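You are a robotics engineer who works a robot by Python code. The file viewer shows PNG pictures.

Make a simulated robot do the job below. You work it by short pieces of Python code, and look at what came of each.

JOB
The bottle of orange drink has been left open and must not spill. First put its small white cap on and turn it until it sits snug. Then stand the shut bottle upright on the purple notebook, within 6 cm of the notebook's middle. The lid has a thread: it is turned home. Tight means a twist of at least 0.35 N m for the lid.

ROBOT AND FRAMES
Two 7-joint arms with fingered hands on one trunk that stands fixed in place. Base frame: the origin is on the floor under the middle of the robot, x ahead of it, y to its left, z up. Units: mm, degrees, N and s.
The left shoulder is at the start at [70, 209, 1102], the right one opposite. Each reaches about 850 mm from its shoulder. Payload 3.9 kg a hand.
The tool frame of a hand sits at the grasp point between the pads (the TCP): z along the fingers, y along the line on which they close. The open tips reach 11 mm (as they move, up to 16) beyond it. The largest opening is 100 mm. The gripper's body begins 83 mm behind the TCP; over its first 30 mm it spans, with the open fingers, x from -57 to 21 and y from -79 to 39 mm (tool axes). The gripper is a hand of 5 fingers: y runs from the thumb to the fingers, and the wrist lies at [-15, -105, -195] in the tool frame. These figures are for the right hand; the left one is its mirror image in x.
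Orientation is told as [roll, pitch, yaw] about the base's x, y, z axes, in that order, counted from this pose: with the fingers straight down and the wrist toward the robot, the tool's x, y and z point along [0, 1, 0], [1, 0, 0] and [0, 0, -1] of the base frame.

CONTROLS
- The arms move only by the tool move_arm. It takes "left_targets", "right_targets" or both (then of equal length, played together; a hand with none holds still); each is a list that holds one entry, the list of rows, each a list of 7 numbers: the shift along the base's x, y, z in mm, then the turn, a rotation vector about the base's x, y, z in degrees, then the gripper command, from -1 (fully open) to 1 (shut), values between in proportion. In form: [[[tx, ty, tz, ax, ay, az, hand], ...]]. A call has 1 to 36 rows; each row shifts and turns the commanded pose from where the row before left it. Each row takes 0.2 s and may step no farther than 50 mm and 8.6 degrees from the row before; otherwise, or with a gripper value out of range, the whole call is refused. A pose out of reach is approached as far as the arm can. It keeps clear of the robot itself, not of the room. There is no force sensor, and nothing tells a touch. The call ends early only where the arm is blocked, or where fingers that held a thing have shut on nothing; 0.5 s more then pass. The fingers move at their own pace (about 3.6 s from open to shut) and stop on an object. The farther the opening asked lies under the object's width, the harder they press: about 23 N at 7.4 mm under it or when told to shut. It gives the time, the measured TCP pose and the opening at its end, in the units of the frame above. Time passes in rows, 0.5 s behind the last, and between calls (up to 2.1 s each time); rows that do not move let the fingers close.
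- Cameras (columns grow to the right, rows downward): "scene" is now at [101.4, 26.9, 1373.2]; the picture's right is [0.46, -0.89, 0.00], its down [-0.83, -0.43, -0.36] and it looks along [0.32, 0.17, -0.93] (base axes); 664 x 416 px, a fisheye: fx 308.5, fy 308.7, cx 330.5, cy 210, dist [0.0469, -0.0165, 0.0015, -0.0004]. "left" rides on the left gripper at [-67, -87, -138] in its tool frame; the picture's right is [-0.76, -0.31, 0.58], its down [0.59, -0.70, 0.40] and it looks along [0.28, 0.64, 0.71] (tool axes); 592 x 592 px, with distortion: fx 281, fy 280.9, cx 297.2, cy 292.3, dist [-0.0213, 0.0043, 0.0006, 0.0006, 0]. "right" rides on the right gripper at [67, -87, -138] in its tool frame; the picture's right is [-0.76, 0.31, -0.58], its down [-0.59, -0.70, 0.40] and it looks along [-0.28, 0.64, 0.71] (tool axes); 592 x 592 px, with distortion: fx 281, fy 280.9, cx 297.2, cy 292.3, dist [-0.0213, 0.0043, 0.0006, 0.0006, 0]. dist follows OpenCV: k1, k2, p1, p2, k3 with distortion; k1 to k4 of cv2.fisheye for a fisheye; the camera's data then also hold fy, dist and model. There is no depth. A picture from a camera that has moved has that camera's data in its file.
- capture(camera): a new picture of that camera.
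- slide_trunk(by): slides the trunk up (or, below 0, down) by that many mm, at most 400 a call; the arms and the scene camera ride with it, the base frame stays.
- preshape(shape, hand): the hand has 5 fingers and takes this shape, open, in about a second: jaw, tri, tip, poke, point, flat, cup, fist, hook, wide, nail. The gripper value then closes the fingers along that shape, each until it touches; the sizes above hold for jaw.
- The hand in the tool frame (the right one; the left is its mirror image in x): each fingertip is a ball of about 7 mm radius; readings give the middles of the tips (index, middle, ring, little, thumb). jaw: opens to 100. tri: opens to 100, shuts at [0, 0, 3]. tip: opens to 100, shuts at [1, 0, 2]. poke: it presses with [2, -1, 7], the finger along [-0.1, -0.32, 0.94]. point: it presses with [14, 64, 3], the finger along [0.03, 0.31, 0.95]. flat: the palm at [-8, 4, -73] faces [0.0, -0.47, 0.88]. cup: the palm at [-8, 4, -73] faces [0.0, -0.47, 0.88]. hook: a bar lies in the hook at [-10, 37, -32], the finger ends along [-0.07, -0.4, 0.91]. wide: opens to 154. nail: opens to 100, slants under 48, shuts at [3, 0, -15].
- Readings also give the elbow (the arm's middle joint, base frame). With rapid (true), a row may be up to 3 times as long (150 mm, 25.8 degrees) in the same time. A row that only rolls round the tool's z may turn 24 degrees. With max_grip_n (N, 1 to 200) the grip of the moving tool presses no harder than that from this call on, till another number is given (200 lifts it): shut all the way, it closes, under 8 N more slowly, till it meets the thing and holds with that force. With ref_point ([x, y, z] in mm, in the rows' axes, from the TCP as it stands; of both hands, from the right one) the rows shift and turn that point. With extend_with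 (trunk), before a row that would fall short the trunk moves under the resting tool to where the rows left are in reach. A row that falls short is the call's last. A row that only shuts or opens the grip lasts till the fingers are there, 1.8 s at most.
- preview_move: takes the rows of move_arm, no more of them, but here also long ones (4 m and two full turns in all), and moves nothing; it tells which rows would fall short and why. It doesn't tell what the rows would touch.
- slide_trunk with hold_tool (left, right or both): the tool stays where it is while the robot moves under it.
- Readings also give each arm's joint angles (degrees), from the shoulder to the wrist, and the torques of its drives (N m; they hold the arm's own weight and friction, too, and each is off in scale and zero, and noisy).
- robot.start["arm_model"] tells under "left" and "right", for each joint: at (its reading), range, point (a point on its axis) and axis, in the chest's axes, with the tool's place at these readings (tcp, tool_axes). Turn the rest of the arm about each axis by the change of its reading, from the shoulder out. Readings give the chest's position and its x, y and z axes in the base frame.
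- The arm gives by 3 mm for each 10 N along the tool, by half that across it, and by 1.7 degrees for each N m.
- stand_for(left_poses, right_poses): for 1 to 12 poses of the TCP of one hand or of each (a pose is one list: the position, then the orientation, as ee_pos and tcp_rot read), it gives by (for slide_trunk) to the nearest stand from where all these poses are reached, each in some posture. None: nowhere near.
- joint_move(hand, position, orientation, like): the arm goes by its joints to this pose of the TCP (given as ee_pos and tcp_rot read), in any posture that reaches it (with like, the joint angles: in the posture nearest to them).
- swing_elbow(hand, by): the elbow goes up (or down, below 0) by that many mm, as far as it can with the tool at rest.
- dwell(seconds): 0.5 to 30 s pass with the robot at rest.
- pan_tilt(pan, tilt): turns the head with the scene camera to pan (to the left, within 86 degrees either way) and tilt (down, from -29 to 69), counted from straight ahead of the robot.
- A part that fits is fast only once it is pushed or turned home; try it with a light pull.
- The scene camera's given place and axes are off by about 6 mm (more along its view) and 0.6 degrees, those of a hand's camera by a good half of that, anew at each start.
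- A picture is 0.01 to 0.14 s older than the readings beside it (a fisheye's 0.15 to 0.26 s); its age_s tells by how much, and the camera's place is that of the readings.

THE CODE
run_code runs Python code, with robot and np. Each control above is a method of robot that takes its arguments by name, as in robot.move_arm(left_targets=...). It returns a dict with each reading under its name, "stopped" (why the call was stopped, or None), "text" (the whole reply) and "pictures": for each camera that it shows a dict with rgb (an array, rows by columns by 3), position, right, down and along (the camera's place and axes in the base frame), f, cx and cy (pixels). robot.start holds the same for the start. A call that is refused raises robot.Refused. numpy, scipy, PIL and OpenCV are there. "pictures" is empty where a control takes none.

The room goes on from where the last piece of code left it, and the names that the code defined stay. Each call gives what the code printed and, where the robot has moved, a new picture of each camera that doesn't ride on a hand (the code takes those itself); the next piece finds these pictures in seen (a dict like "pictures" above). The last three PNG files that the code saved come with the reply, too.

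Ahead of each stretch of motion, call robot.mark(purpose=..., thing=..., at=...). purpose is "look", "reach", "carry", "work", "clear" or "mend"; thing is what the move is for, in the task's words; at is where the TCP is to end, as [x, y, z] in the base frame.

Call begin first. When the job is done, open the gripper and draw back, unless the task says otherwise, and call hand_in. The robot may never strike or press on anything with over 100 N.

Request:
begin()

```text
The code runs in /workdir/runs/start0.
time_s: 0.0
left_ee_pos: [357.9, 445.1, 914.0]
left_tcp_rot: [0.0, 0.0, 25.4]
left_opening: 99.7
left_shape: jaw
left_fingertips: [[-5.9, 54.7, 0.1], [11.3, 56.8, 3.8], [28.9, 58.2, 0.2], [42.2, 54.0, -21.5], [-0.2, -58.5, 3.4]]
left_joint angles: [165.3, -0.4, -49.0, 139.3, -83.2, 26.9, 57.1]
left_joint torques: [8.08, -4.99, -2.01, -5.45, 0.29, 0.38, 0.02]
left_elbow: [160.7, 229.7, 1377.5]
right_ee_pos: [499.5, -0.1, 965.6]
right_tcp_rot: [0.0, -0.1, 25.4]
right_opening: 99.7
right_shape: jaw
right_fingertips: [[5.5, 54.7, 0.5], [-11.3, 56.7, 4.3], [-28.1, 56.6, 0.5], [-43.2, 53.1, -21.5], [0.2, -58.0, 2.9]]
right_joint angles: [169.3, -16.2, 18.8, 117.6, 56.3, -16.5, -42.8]
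right_joint torques: [9.72, 5.57, -2.17, -6.51, 0.13, 0.48, 0.12]
right_elbow: [149.6, -116.8, 1365.3]
trunk travel left (down, up): [-744.0, 96.0]
chest position: [-0.2, -0.5, 1101.9]
chest axes: [[1.0, 0.0, 0.0], [0.0, 1.0, 0.0], [0.0, 0.0, 1.0]]
head pan, tilt: [27.6, 68.8]
at 0 s; pictures: scene
```

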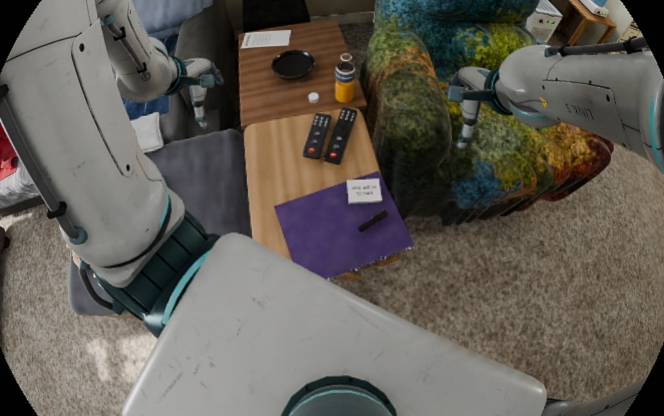

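```python
import numpy as np, cv2, json
from PIL import Image
s=robot.start
for k,v in s.items():
    if k not in('pictures',): print(k, v)
P={}
for c in ['scene','left','right']:
    r=robot.capture(camera=c)
    p=r['pictures'][c]; P[c]=p
    print(c,{k:v for k,v in p.items() if k!='rgb'})
Image.fromarray(P['scene']['rgb']).resize((1992,1248),Image.LANCZOS).save('s.png')
Image.fromarray(P['left']['rgb']).resize((1184,1184),Image.LANCZOS).save('l.png')
Image.fromarray(P['right']['rgb']).resize((1184,1184),Image.LANCZOS).save('r.png')
```

```text
stopped None
text time_s: 0.0
left_ee_pos: [357.9, 445.1, 914.0]
left_tcp_rot: [0.0, 0.0, 25.4]
left_opening: 99.7
left_shape: jaw
left_fingertips: [[-5.9, 54.7, 0.1], [11.3, 56.8, 3.8], [28.9, 58.2, 0.2], [42.2, 54.0, -21.5], [-0.2, -58.5, 3.4]]
left_joint angles: [165.3, -0.4, -49.0, 139.3, -83.2, 26.9, 57.1]
left_joint torques: [8.08, -4.99, -2.01, -5.45, 0.29, 0.38, 0.02]
left_elbow: [160.7, 229.7, 1377.5]
right_ee_pos: [499.5, -0.1, 965.6]
right_tcp_rot: [0.0, -0.1, 25.4]
right_opening: 99.7
right_shape: jaw
right_fingertips: [[5.5, 54.7, 0.5], [-11.3, 56.7, 4.3], [-28.1, 56.6, 0.5], [-43.2, 53.1, -21.5], [0.2, -58.0, 2.9]]
right_joint angles: [169.3, -16.2, 18.8, 117.6, 56.3, -16.5, -42.8]
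right_joint torques: [9.72, 5.57, -2.17, -6.51, 0.13, 0.48, 0.12]
right_elbow: [149.6, -116.8, 1365.3]
trunk travel left (down, up): [-744.0, 96.0]
chest position: [-0.2, -0.5, 1101.9]
chest axes: [[1.0, 0.0, 0.0], [0.0, 1.0, 0.0], [0.0, 0.0, 1.0]]
head pan, tilt: [27.6, 68.8]
time_s 0.0
left_ee_pos [357.9, 445.1, 914.0]
left_tcp_rot [0.0, 0.0, 25.4]
left_opening 99.7
left_shape jaw
left_fingertips [[-5.9, 54.7, 0.1], [11.3, 56.8, 3.8], [28.9, 58.2, 0.2], [42.2, 54.0, -21.5], [-0.2, -58.5, 3.4]]
left_joint angles [165.3, -0.4, -49.0, 139.3, -83.2, 26.9, 57.1]
left_joint torques [8.08, -4.99, -2.01, -5.45, 0.29, 0.38, 0.02]
left_elbow [160.7, 229.7, 1377.5]
right_ee_pos [499.5, -0.1, 965.6]
right_tcp_rot [0.0, -0.1, 25.4]
right_opening 99.7
right_shape jaw
right_fingertips [[5.5, 54.7, 0.5], [-11.3, 56.7, 4.3], [-28.1, 56.6, 0.5], [-43.2, 53.1, -21.5], [0.2, -58.0, 2.9]]
right_joint angles [169.3, -16.2, 18.8, 117.6, 56.3, -16.5, -42.8]
right_joint torques [9.72, 5.57, -2.17, -6.51, 0.13, 0.48, 0.12]
right_elbow [149.6, -116.8, 1365.3]
trunk travel left (down, up) [-744.0, 96.0]
chest position [-0.2, -0.5, 1101.9]
chest axes [[1.0, 0.0, 0.0], [0.0, 1.0, 0.0], [0.0, 0.0, 1.0]]
head pan, tilt [27.6, 68.8]
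arm_model {'left': {'at': [165.32, -0.44, -49.01, 139.34, -83.23, 26.87, 57.05], 'range': [[-66.0, 170.0], [-23.0, 147.0], [-147.0, 147.0], [2.0, 144.0], [-164.0, 164.0], [-164.0, 164.0], [-172.0, 172.0]], 'point': [[70.0, 139.5, 0.0], [70.0, 208.7, 0.0], [91.9, 208.1, 83.6], [161.9, 228.9, 274.0], [205.0, 299.4, 198.7], [256.0, 413.4, 6.6], [285.8, 427.6, -37.3]], 'axis': [[0.0, -1.0, 0.0], [-0.9674, 0.0, 0.2534], [-0.2534, 0.0077, -0.9673], [-0.7289, 0.6559, 0.1961], [-0.2222, -0.4977, 0.8384], [-0.5936, -0.8039, -0.0379], [-0.5434, -0.2586, 0.7986]], 'slides': [False, False, False, False, False, False, False], 'tcp': [357.4, 445.1, -188.3], 'tool_axes': [[-0.4296, 0.903, 0.0002], [0.903, 0.4296, 0.0], [-0.0001, 0.0001, -1.0]]}, 'right': {'at': [169.28, -16.2, 18.8, 117.62, 56.3, -16.52, -42.84], 'range': [[-66.0, 170.0], [-23.0, 147.0], [-147.0, 147.0], [2.0, 144.0], [-164.0, 164.0], [-164.0, 164.0], [-172.0, 172.0]], 'point': [[70.0, -139.5, 0.0], [70.0, -208.8, 0.0], [85.4, -184.6, 81.6], [148.6, -119.2, 264.0], [244.2, -92.0, 212.8], [410.6, -58.8, 58.9], [440.6, -44.6, 15.1]], 'axis': [[0.0, -1.0, 0.0], [0.9826, 0.0, -0.186], [0.1786, 0.2789, 0.9436], [-0.3657, 0.9091, -0.1995], [0.7266, 0.1449, -0.6716], [0.12, -0.6457, -0.7541], [0.5447, 0.2584, -0.7978]], 'slides': [False, False, False, False, False, False, False], 'tcp': [499.4, 0.0, -135.9], 'tool_axes': [[-0.4284, 0.9036, 0.0002], [0.9036, 0.4284, 0.0014], [0.0012, 0.0008, -1.0]]}}
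scene {'position': array([ 101.4,   26.9, 1373.2]), 'right': array([ 0.4637, -0.886 ,  0.    ]), 'down': array([-0.8258, -0.4322, -0.3623]), 'along': array([ 0.321,  0.168, -0.932]), 'f': 308.5, 'cx': 330.5, 'cy': 210.0, 'fy': 308.7, 'dist': array([ 0.0469, -0.0165,  0.0015, -0.0004]), 'model': 'fisheye', 'age_s': 0.208}
left {'position': array([ 306.8,  348.5, 1051. ]), 'right': array([ 0.0492, -0.8153, -0.577 ]), 'down': array([-0.8879,  0.2288, -0.3991]), 'along': array([ 0.4573,  0.5319, -0.7126]), 'f': 281.0, 'cx': 297.2, 'cy': 292.3, 'fy': 280.9, 'dist': array([-0.0213,  0.0043,  0.0006,  0.0006,  0.    ]), 'model': 'radial', 'age_s': 0.021}
right {'position': array([ 392.1,   23.6, 1105.6]), 'right': array([ 0.6009, -0.5538,  0.5764]), 'down': array([-0.3826, -0.8325, -0.4008]), 'along': array([ 0.7018,  0.0203, -0.7121]), 'f': 281.0, 'cx': 297.2, 'cy': 292.3, 'fy': 280.9, 'dist': array([-0.0213,  0.0043,  0.0006,  0.0006,  0.    ]), 'model': 'radial', 'age_s': 0.022}
at 0 s; pictures: s.png, l.png, r.png
```

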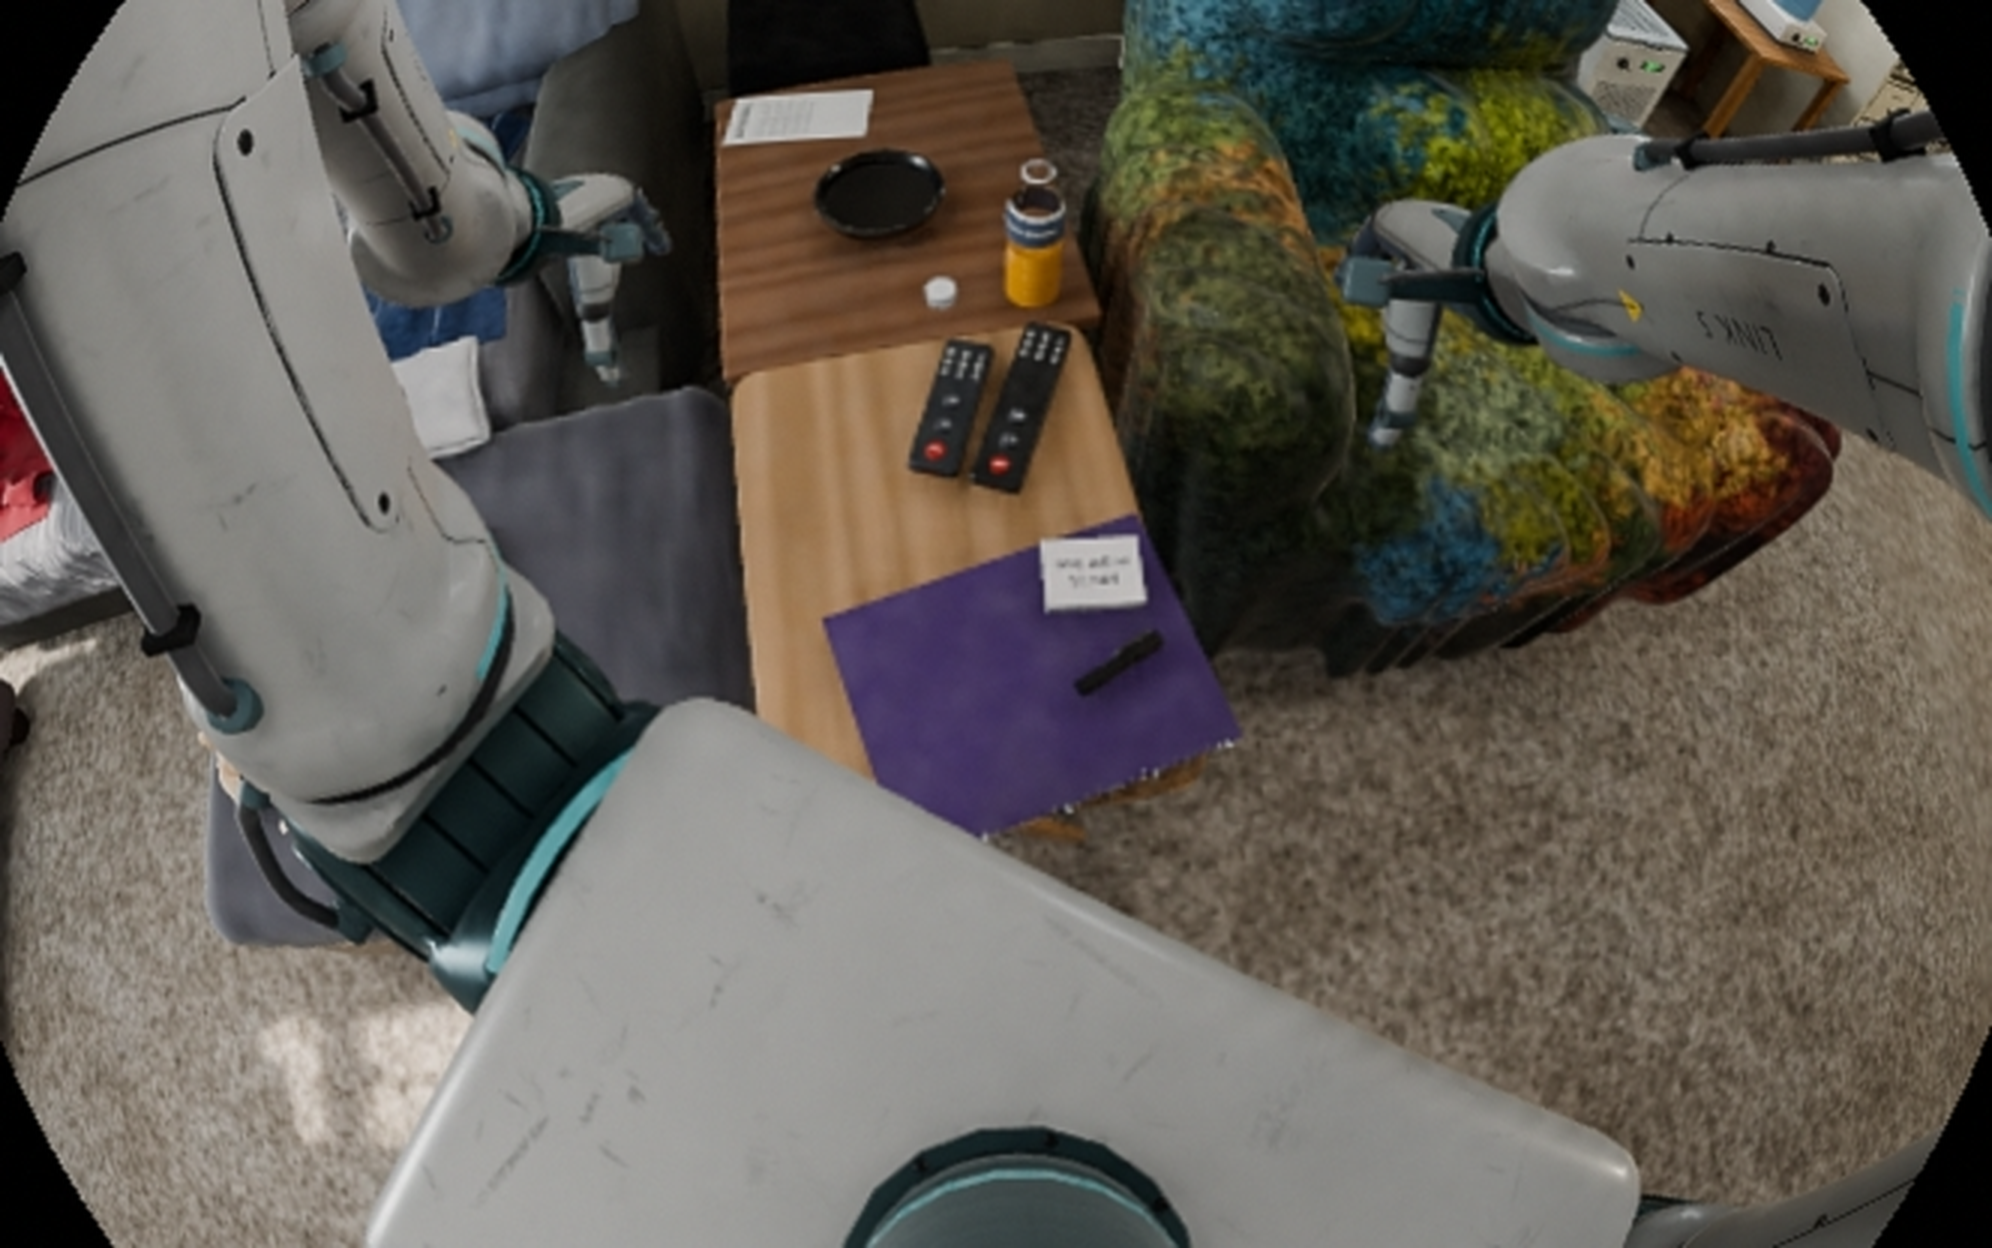

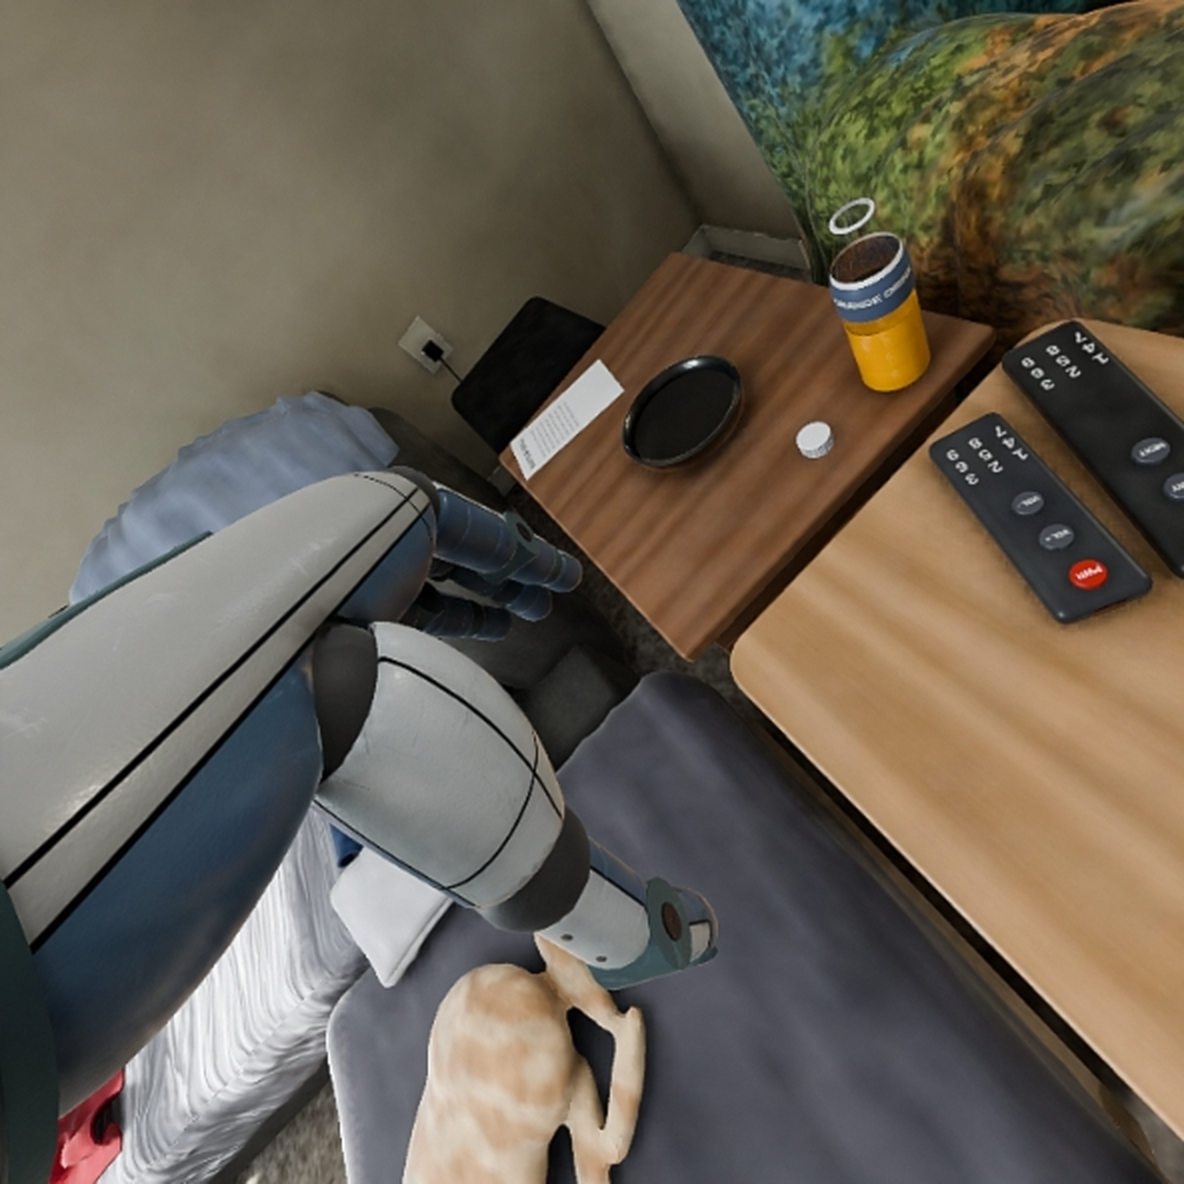

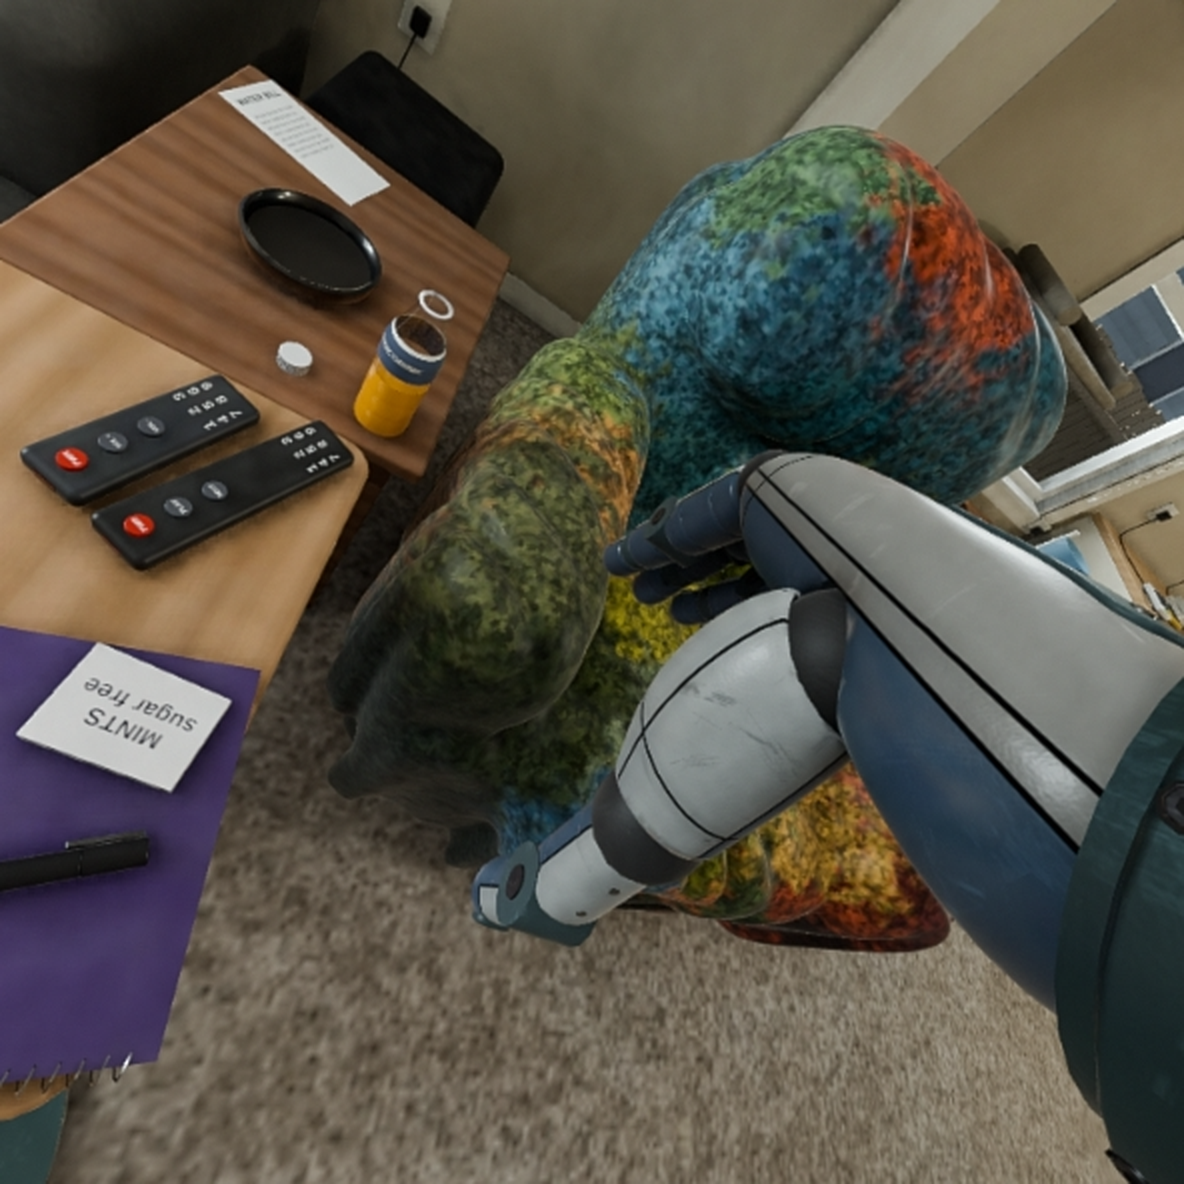

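```python
from scipy.spatial.transform import Rotation as Rot
from scipy.optimize import least_squares
from PIL import ImageDraw
def Kof(p): return np.array([[p['f'],0,p['cx']],[0,p['fy'],p['cy']],[0,0,1.]])
def Rof(p):
    R=np.array([p['right'],p['down'],p['along']],float).T
    u,_,vt=np.linalg.svd(R); return u@vt
def ray(p,uv):
    a=np.array(uv,float).reshape(1,1,2)
    if p['model']=='fisheye': n=cv2.fisheye.undistortPoints(a,Kof(p),np.array(p['dist'],float))
    else: n=cv2.undistortPoints(a,Kof(p),np.array(p['dist'],float))
    d=Rof(p)@np.array([*n.ravel(),1.]); return np.array(p['position'],float), d/np.linalg.norm(d)
def proj(p,X):
    X=np.atleast_2d(np.array(X,float)); c=(X-p['position'])@Rof(p)
    if p['model']=='fisheye': uv,_=cv2.fisheye.projectPoints(c.reshape(-1,1,3),np.zeros(3),np.zeros(3),Kof(p),np.array(p['dist'],float))
    else: uv,_=cv2.projectPoints(c.reshape(-1,1,3),np.zeros(3),np.zeros(3),Kof(p),np.array(p['dist'],float))
    return uv.reshape(-1,2)
def tri(obs):
    A=np.zeros((3,3));b=np.zeros(3)
    for p,uv in obs:
        o,d=ray(p,uv);M=np.eye(3)-np.outer(d,d);A+=M;b+=M@o
    X=np.linalg.solve(A,b)
    return X.round(1),[ (proj(p,X)[0]-uv).round(1) for p,uv in obs]
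def onz(p,uv,z):
    o,d=ray(p,uv); return (o+d*(z-o[2])/d[2]).round(1)
def crop(p,x0,y0,x1,y1,s=8,name=None,pts=None,grid=10,lines=None):
    im=Image.fromarray(p['rgb']).crop((x0,y0,x1,y1)).resize(((x1-x0)*s,(y1-y0)*s),Image.BICUBIC)
    d=ImageDraw.Draw(im)
    for x in range((x0//grid+1)*grid,x1,grid):
        X=(x-x0+.5)*s; d.line([X,0,X,8],fill='yellow'); d.text((X+2,8),str(x),fill='yellow')
    for y in range((y0//grid+1)*grid,y1,grid):
        Y=(y-y0+.5)*s; d.line([0,Y,8,Y],fill='yellow'); d.text((10,Y-4),str(y),fill='yellow')
    if pts is not None:
        for u,v in pts:
            X=(u-x0+.5)*s;Y=(v-y0+.5)*s; d.ellipse([X-1.5,Y-1.5,X+1.5,Y+1.5],fill='red')
    if lines is not None:
        for L in lines:
            d.line([((u-x0+.5)*s,(v-y0+.5)*s) for u,v in L],fill=(0,255,0))
    if name: im.save(name)
    return im
crop(P['left'],380,85,490,245,8,'l.png');crop(P['right'],125,130,245,245,8,'r.png');crop(P['scene'],295,40,375,115,12,'s.png')
```

```text
at 0 s; pictures: l.png, r.png, s.png
```

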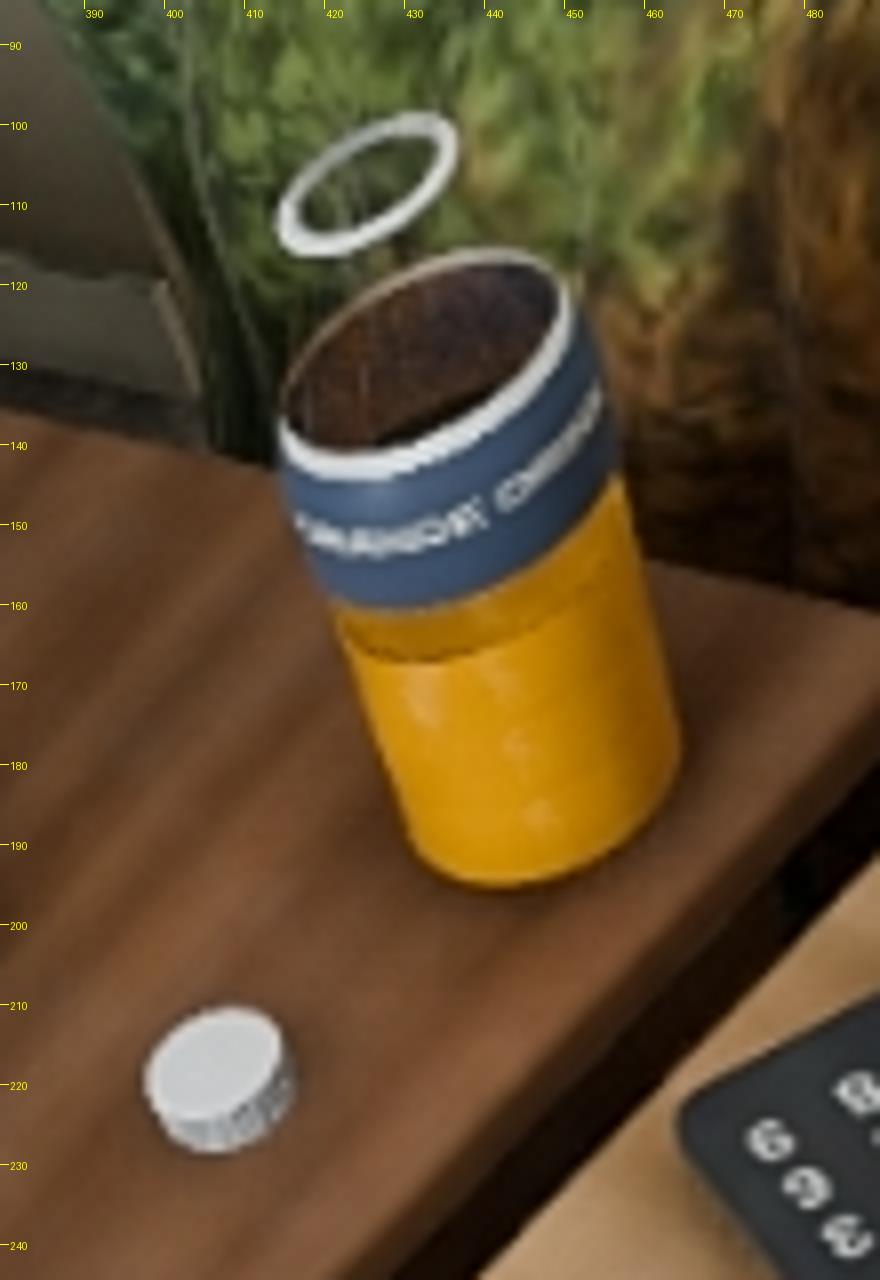

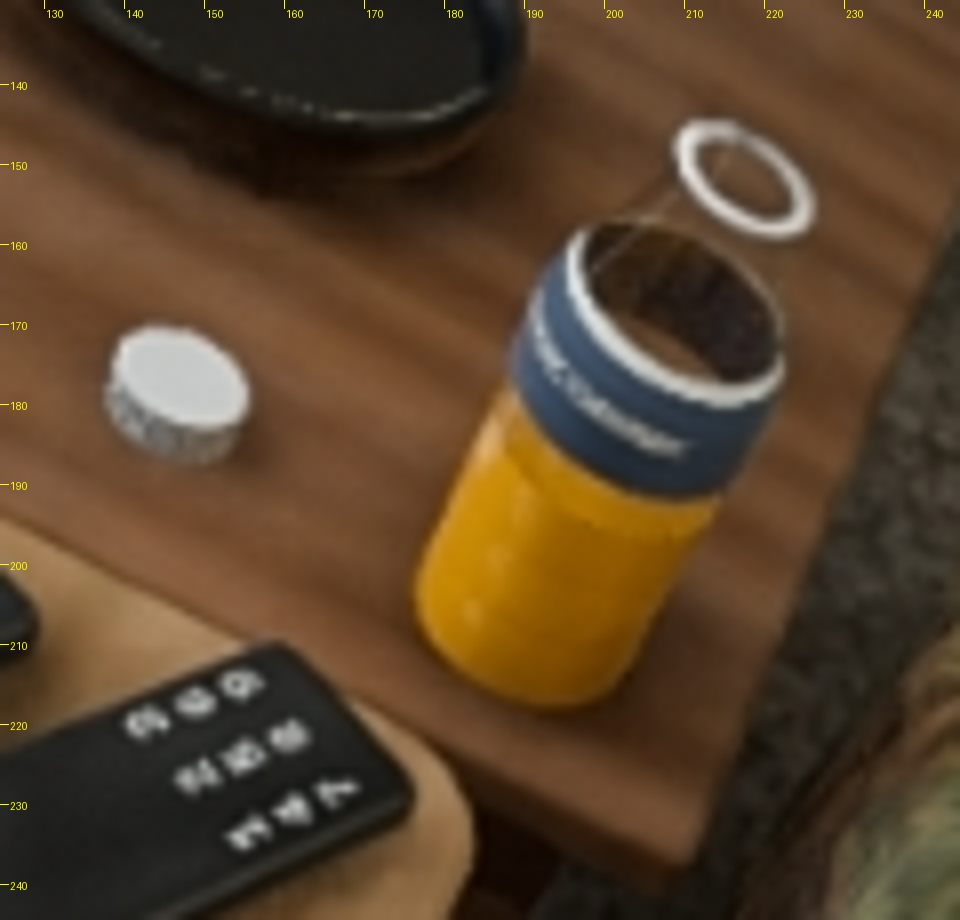

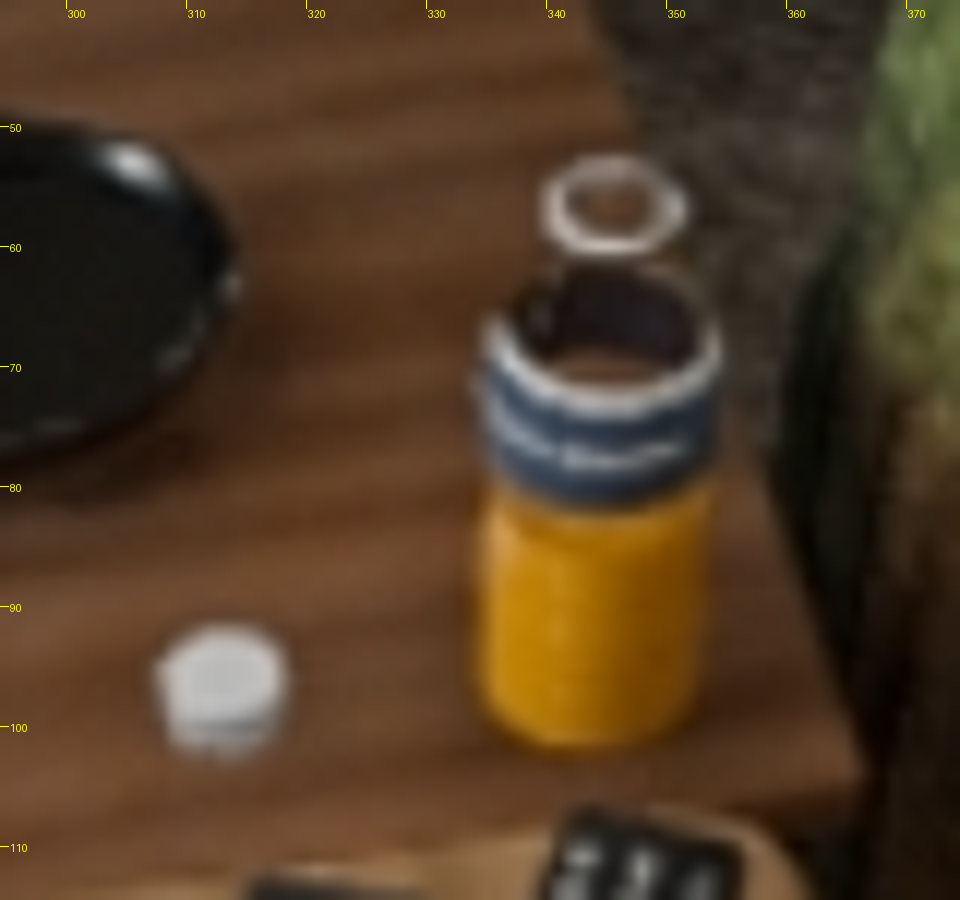

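```python
L,R_,S=P['left'],P['right'],P['scene']
def c2(x0,y0,s,X,Y): return (x0+X/s-.5,y0+Y/s-.5)
cl=lambda X,Y:c2(380,85,8,X,Y); cr=lambda X,Y:c2(125,130,8,X,Y); cs=lambda X,Y:c2(295,40,12,X,Y)
l2=lambda X,Y:c2(0,0,2,X,Y); s3=lambda X,Y:c2(0,0,3,X,Y)
print('rim',tri([(L,cl(367,184)),(R_,cr(744,179)),(S,cs(613,205))]))
print('rim LR',tri([(L,cl(367,184)),(R_,cr(744,179))]))
print('cap',tri([(L,cl(214,1064)),(R_,cr(180,377)),(S,cs(223,673))]))
print('cap LR',tri([(L,cl(214,1064)),(R_,cr(180,377))]))
print('label top',tri([(L,cl(425,352)),(R_,cr(677,302)),(S,cs(604,328))]))
print('pwr1',tri([(L,l2(1088,574)),(R_,l2(72,458)),(S,s3(935,451))]))
print('pwr2',tri([(R_,l2(139,524)),(S,s3(1000,464))]))
print('tbl corner near right',tri([(L,l2(995,327)),(R_,l2(421,476)),(S,s3(1100,314))]))
print('tbl corner far right',tri([(L,l2(673,252)),(R_,l2(510,257)),(S,s3(1010,60))]))
print('tbl corner far left',tri([(L,l2(499,458)),(R_,l2(250,65)),(S,s3(716,102))]))
print('nb far right',tri([(R_,l2(260,670)),(S,s3(1138,515))]))
print('nb near right',tri([(R_,l2(157,1060)),(S,s3(1241,736))]))
print('mints',tri([(R_,l2(99,643)),(S,s3(1040,539))]),tri([(R_,l2(232,701)),(S,s3(1137,536))]),tri([(R_,l2(170,790)),(S,s3(1146,602))]),tri([(R_,l2(17,733)),(S,s3(1045,607))]))
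print('plate',tri([(L,l2(683,410)),(R_,l2(310,243)),(S,s3(880,190))]))
print('paper',tri([(L,l2(624,391)),(R_,l2(351,204)),(S,s3(868,136))]))
```

```text
rim (array([788.9, 345.6, 731.7]), [array([ 2.7, -2.2]), array([1.1, 3.9]), array([-3.1, -1.5])])
rim LR (array([786.6, 350.5, 734.4]), [array([-0.8, -1.1]), array([-0.6,  0.9])])
cap (array([726.3, 433.3, 566.6]), [array([ 2. , -1.9]), array([0.8, 3.5]), array([-2.9, -1.3])])
cap LR (array([724.8, 438.4, 569.1]), [array([-0.8, -1.1]), array([-0.9,  1. ])])
label top (array([785.4, 344.4, 691.3]), [array([ 2.3, -1.9]), array([1.1, 3.6]), array([-2.9, -1.5])])
pwr1 (array([469.7, 285.9, 678. ]), [array([ 1.6, -3.2]), array([0.3, 5.9]), array([-2.7, -1.6])])
pwr2 (array([476.9, 220. , 698.4]), [array([-1. ,  5.3]), array([-1.1, -2.4])])
tbl corner near right (array([794. , 259.2, 546.9]), [array([ 1.4, -1.2]), array([0.9, 3.3]), array([-2.5, -1.5])])
tbl corner far right (array([1193.5,  588.5,  558.3]), [array([ 2.9, -1.9]), array([0.3, 3.1]), array([-3.7, -2. ])])
tbl corner far left (array([921.5, 920.1, 562.1]), [array([ 2.1, -2.2]), array([-1.,  2.]), array([-2.4, -0.9])])
nb far right (array([494.7, 100.1, 683.8]), [array([0.9, 7.1]), array([-2.5, -2.8])])
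nb near right (array([360.7, -58.9, 654.7]), [array([3.9, 4.8]), array([-2.5, -0.8])])
mints (array([430. , 158.9, 690.6]), [array([0.3, 4.8]), array([-1.4, -1.8])]) (array([471.6,  90.7, 688.9]), [array([1.2, 5.9]), array([-2.2, -2.1])]) (array([423. ,  60.7, 680.5]), [array([2.3, 6.7]), array([-2.7, -2. ])]) (array([380.8, 130.5, 680.7]), [array([1. , 5.9]), array([-1.8, -1.9])])
plate (array([813.7, 567.9, 593.3]), [array([ 2. , -2.3]), array([1.1, 2.6]), array([-3.1, -0.5])])
paper (array([938.3, 673.3, 559.6]), [array([ 2.9, -2.8]), array([0. , 3.5]), array([-3.9, -1.5])])
at 0 s; pictures: none, as the robot has not moved
```

```python
for c in P: P[c]['cam']=c
CAL={c:np.zeros(6) for c in P}
def adj(p,cal=None):
    v=(cal or CAL)[p['cam']]; R=Rof(p); q=dict(p)
    q['position']=np.array(p['position'])+R@v[:3]
    R2=R@Rot.from_rotvec(np.radians(v[3:])).as_matrix()
    q['right'],q['down'],q['along']=R2.T; return q
OBS={
'rim':[(L,cl(367,184)),(R_,cr(744,179)),(S,cs(613,205))],
'cap':[(L,cl(214,1064)),(R_,cr(180,377)),(S,cs(223,673))],
'pwr1':[(L,l2(1088,574)),(R_,l2(72,458)),(S,s3(935,451))],
'pwr2':[(R_,l2(139,524)),(S,s3(1000,464))],
'tnr':[(L,l2(995,327)),(R_,l2(421,476)),(S,s3(1100,314))],
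'tfr':[(L,l2(673,252)),(R_,l2(510,257)),(S,s3(1010,60))],
'tfl':[(L,l2(499,458)),(R_,l2(250,65)),(S,s3(716,102))],
'nbfr':[(R_,l2(260,670)),(S,s3(1138,515))],
'nbnr':[(R_,l2(157,1060)),(S,s3(1241,736))],
'm1':[(R_,l2(99,643)),(S,s3(1040,539))],'m2':[(R_,l2(232,701)),(S,s3(1137,536))],'m3':[(R_,l2(170,790)),(S,s3(1146,602))],'m4':[(R_,l2(17,733)),(S,s3(1045,607))],
'paper':[(L,l2(624,391)),(R_,l2(351,204)),(S,s3(868,136))],
'paper2':[(L,l2(599,360)),(R_,l2(390,184)),(S,s3(874,90))],
'volm':[(L,l2(1027,502)),(R_,l2(150,426))],'volp':[(L,l2(1056,536)),(R_,l2(113,441))],'next':[(L,l2(1150,450)),(R_,l2(215,490))],
}
def bundle(OBS,verbose=True):
    cams=['scene','left','right']; names=list(OBS)
    X0=np.array([tri([(adj(p),uv) for p,uv in OBS[n]])[0] for n in names])
    sig={'scene':[4,4,6,.4,.4,.4],'left':[2.2,2.2,3.3,.25,.25,.25],'right':[2.2,2.2,3.3,.25,.25,.25]}
    pics={}
    for i,n in enumerate(names):
        for p,uv in OBS[n]: pics.setdefault(id(p),[p,[],[]]); pics[id(p)][1].append(i); pics[id(p)][2].append(uv)
    def f(x):
        cal={c:x[6*i:6*i+6] for i,c in enumerate(cams)}; X=x[18:].reshape(-1,3); r=[]
        for p,ii,uv in pics.values(): r+=list(((proj(adj(p,cal),X[ii])-np.array(uv))/0.6).ravel())
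        for p,Xk,uv,sg in KNOWN: r+=list((proj(adj(p,cal),Xk)[0]-uv)/sg)
        for c in cams: r+=list(cal[c]/sig[c])
        return np.array(r)
    so=least_squares(f,np.r_[np.concatenate([CAL[c] for c in cams]),X0.ravel()],loss='soft_l1',x_scale='jac')
    for i,c in enumerate(cams): CAL[c]=so.x[6*i:6*i+6]
    cov=np.linalg.inv(so.jac.T@so.jac); sd=np.sqrt(np.diag(cov))
    PT={n:so.x[18+3*i:21+3*i] for i,n in enumerate(names)}
    if verbose:
        for i,c in enumerate(cams): print(c,CAL[c].round(2),sd[6*i:6*i+6].round(2))
        for i,n in enumerate(names): print(n,PT[n].round(1),sd[18+3*i:21+3*i].round(1),[round(float(np.linalg.norm(proj(adj(p),PT[n])[0]-uv)),1) for p,uv in OBS[n]])
    return PT
KNOWN=[]
PT=bundle(OBS)
R0=np.array([[0,1,0],[1,0,0],[0,0,-1.]]).T
def Rtool(rpy): return Rot.from_euler('xyz',rpy,degrees=True).as_matrix()@R0
def rpy_of(R): return Rot.from_matrix(R@R0.T).as_euler('xyz',degrees=True)
def tips(st,h): return np.array(st[h+'_ee_pos'])+np.array(st[h+'_fingertips'])@Rtool(st[h+'_tcp_rot']).T
crop(S,170,50,250,145,10,'s.png',pts=proj(adj(S),tips(s,'left')));crop(S,430,70,510,165,10,'s2.png',pts=proj(adj(S),tips(s,'right')))
crop(L,200,230,400,510,4,'l.png',pts=proj(adj(L),tips(s,'left')))
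```

```text
scene [-1.92 -0.07  1.35  0.42 -0.6  -0.56] [3.67 3.13 4.76 0.24 0.29 0.29]
left [-0.26 -1.58  2.19  0.06 -0.02  0.03] [2.08 2.32 3.75 0.23 0.22 0.21]
right [-0.28  1.41 -3.08 -0.17 -0.09 -0.13] [2.01 2.2  3.51 0.25 0.23 0.23]
rim [785.6 350.7 733.9] [7.3 3.7 6.5] [0.0, 0.1, 0.2]
cap [723.3 438.1 569.2] [7.1 4.8 9.3] [0.0, 0.2, 0.3]
pwr1 [467.6 289.9 681.2] [3.5 2.9 6.4] [0.3, 0.6, 0.3]
pwr2 [479.9 231.4 684.9] [3.9 3.6 8.1] [0.0, 0.1]
tnr [788.7 263.9 552.9] [7.8 3.4 9.4] [0.1, 0.4, 0.6]
tfr [1196.8  599.1  556.8] [18.9  9.5 12.8] [0.4, 0.1, 0.6]
tfl [935.4 946.4 548.4] [15.6 18.7 14.7] [0.3, 0.1, 0.9]
nbfr [495.4 107.7 679.4] [ 5.   3.6 13.8] [0.4, 1.2]
nbnr [357.4 -51.5 674.4] [3.2 3.2 8.3] [0.0, 0.0]
m1 [428.8 164.7 685.7] [3.4 3.5 9.8] [0.4, 1.0]
m2 [469.9  96.1 689.3] [3.9 2.7 8.8] [0.0, 0.0]
m3 [420.   65.9 686.9] [3.4 2.7 8.9] [0.2, 0.5]
m4 [378.5 134.8 682.1] [3.1 2.8 8.1] [0.2, 0.4]
paper [943.7 687.4 554. ] [13.1 10.5 12.2] [0.3, 0.4, 0.8]
paper2 [1041.4  738.5  553.4] [15.8 12.  12.9] [0.1, 0.1, 0.3]
volm [519.8 304.2 681.9] [4.  3.  6.5] [0.3, 0.4]
volp [493.8 297.1 681.8] [3.7 2.9 6.4] [0.1, 0.1]
next [533.8 243.6 681.1] [4.  2.7 6.4] [0.0, 0.0]
at 0 s; pictures: s.png, s2.png, l.png
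```

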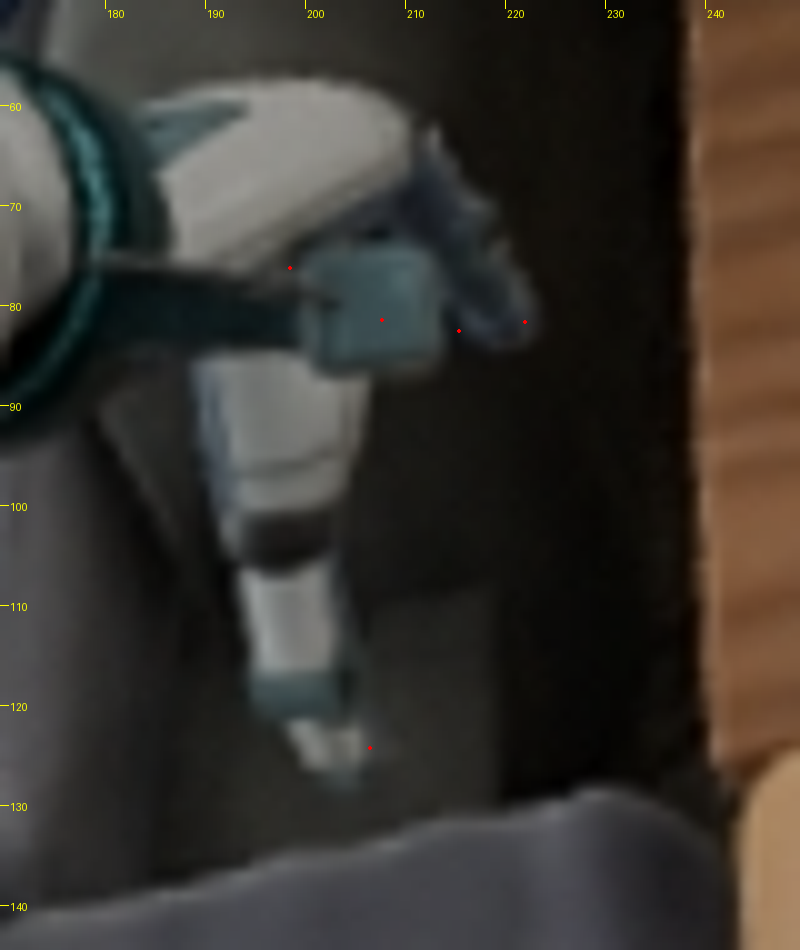

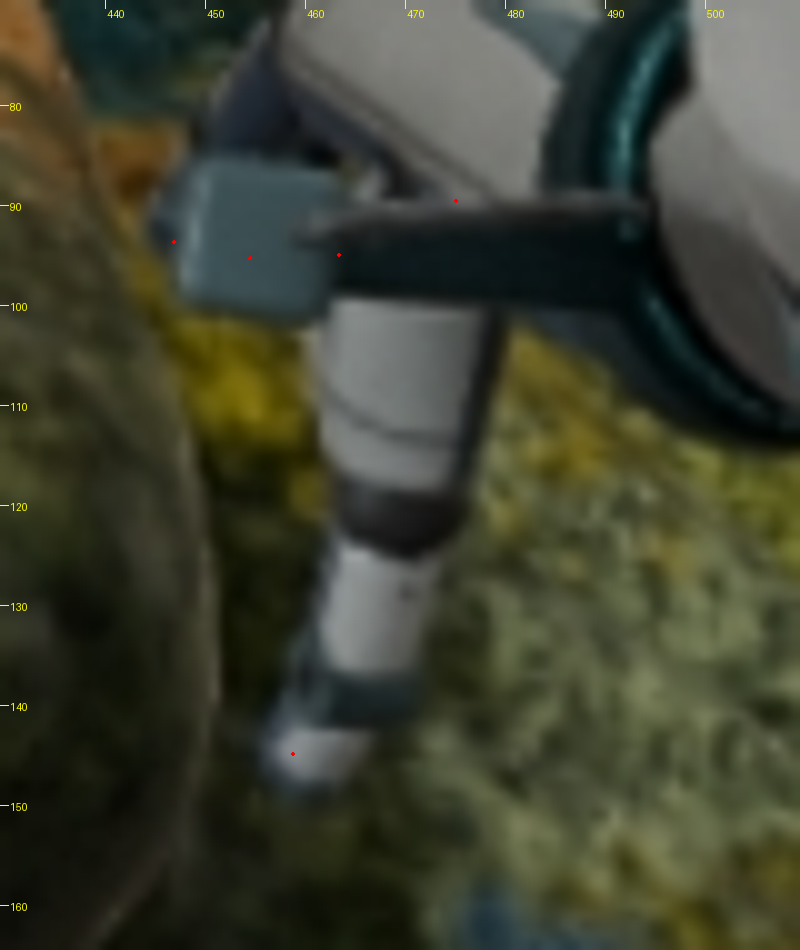

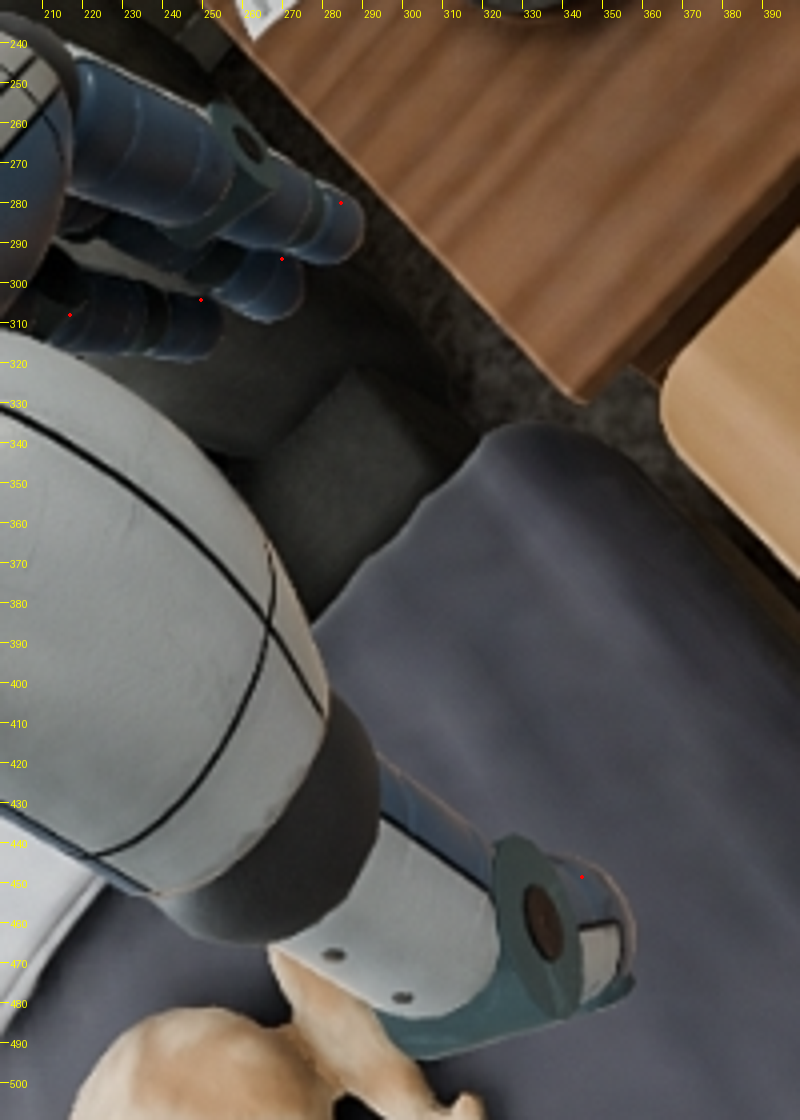

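```python
def sph(p,C,r=7):
    o=np.array(p['position']);d=C-o;D=np.linalg.norm(d);d/=D
    a=np.cross(d,[0.3,0.2,1]);a/=np.linalg.norm(a);b=np.cross(d,a);t=np.linspace(0,2*np.pi,40)
    return proj(p,C+r*(np.outer(np.cos(t),a)+np.outer(np.sin(t),b)))
def circ(p,C,r,n=60):
    t=np.linspace(0,2*np.pi,n);return proj(p,np.array(C)+r*np.c_[np.cos(t),np.sin(t),0*t])
def gam(p,g=0.6):
    q=dict(p);q['rgb']=(255*(p['rgb']/255.)**g).astype(np.uint8);return q
def side(ims,name):
    W=sum(i.width for i in ims);H=max(i.height for i in ims);o=Image.new('RGB',(W,H));x=0
    for i in ims:o.paste(i,(x,0));x+=i.width
    o.save(name)
ll=[sph(L,c) for c in tips(s,'left')];rl=[sph(R_,c) for c in tips(s,'right')]
side([crop(gam(L),225,250,305,330,9,lines=ll),crop(gam(L),300,420,380,500,9,lines=ll)],'l.png')
side([crop(gam(R_),290,245,370,325,9,lines=rl),crop(gam(R_),220,405,300,485,9,lines=rl)],'r.png')
print(proj(L,tips(s,'left')),proj(R_,tips(s,'right')))
```

```text
[[284.41903068 277.93500373]
 [269.85747502 291.74398013]
 [249.89978659 301.94818445]
 [217.29048949 305.53052221]
 [343.62700159 442.62612715]] [[309.68247814 283.19334753]
 [323.61498583 296.47603563]
 [342.45724956 307.23732779]
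 [376.88988802 311.70079167]
 [251.92263603 445.75533146]]
at 0 s; pictures: l.png, r.png
```

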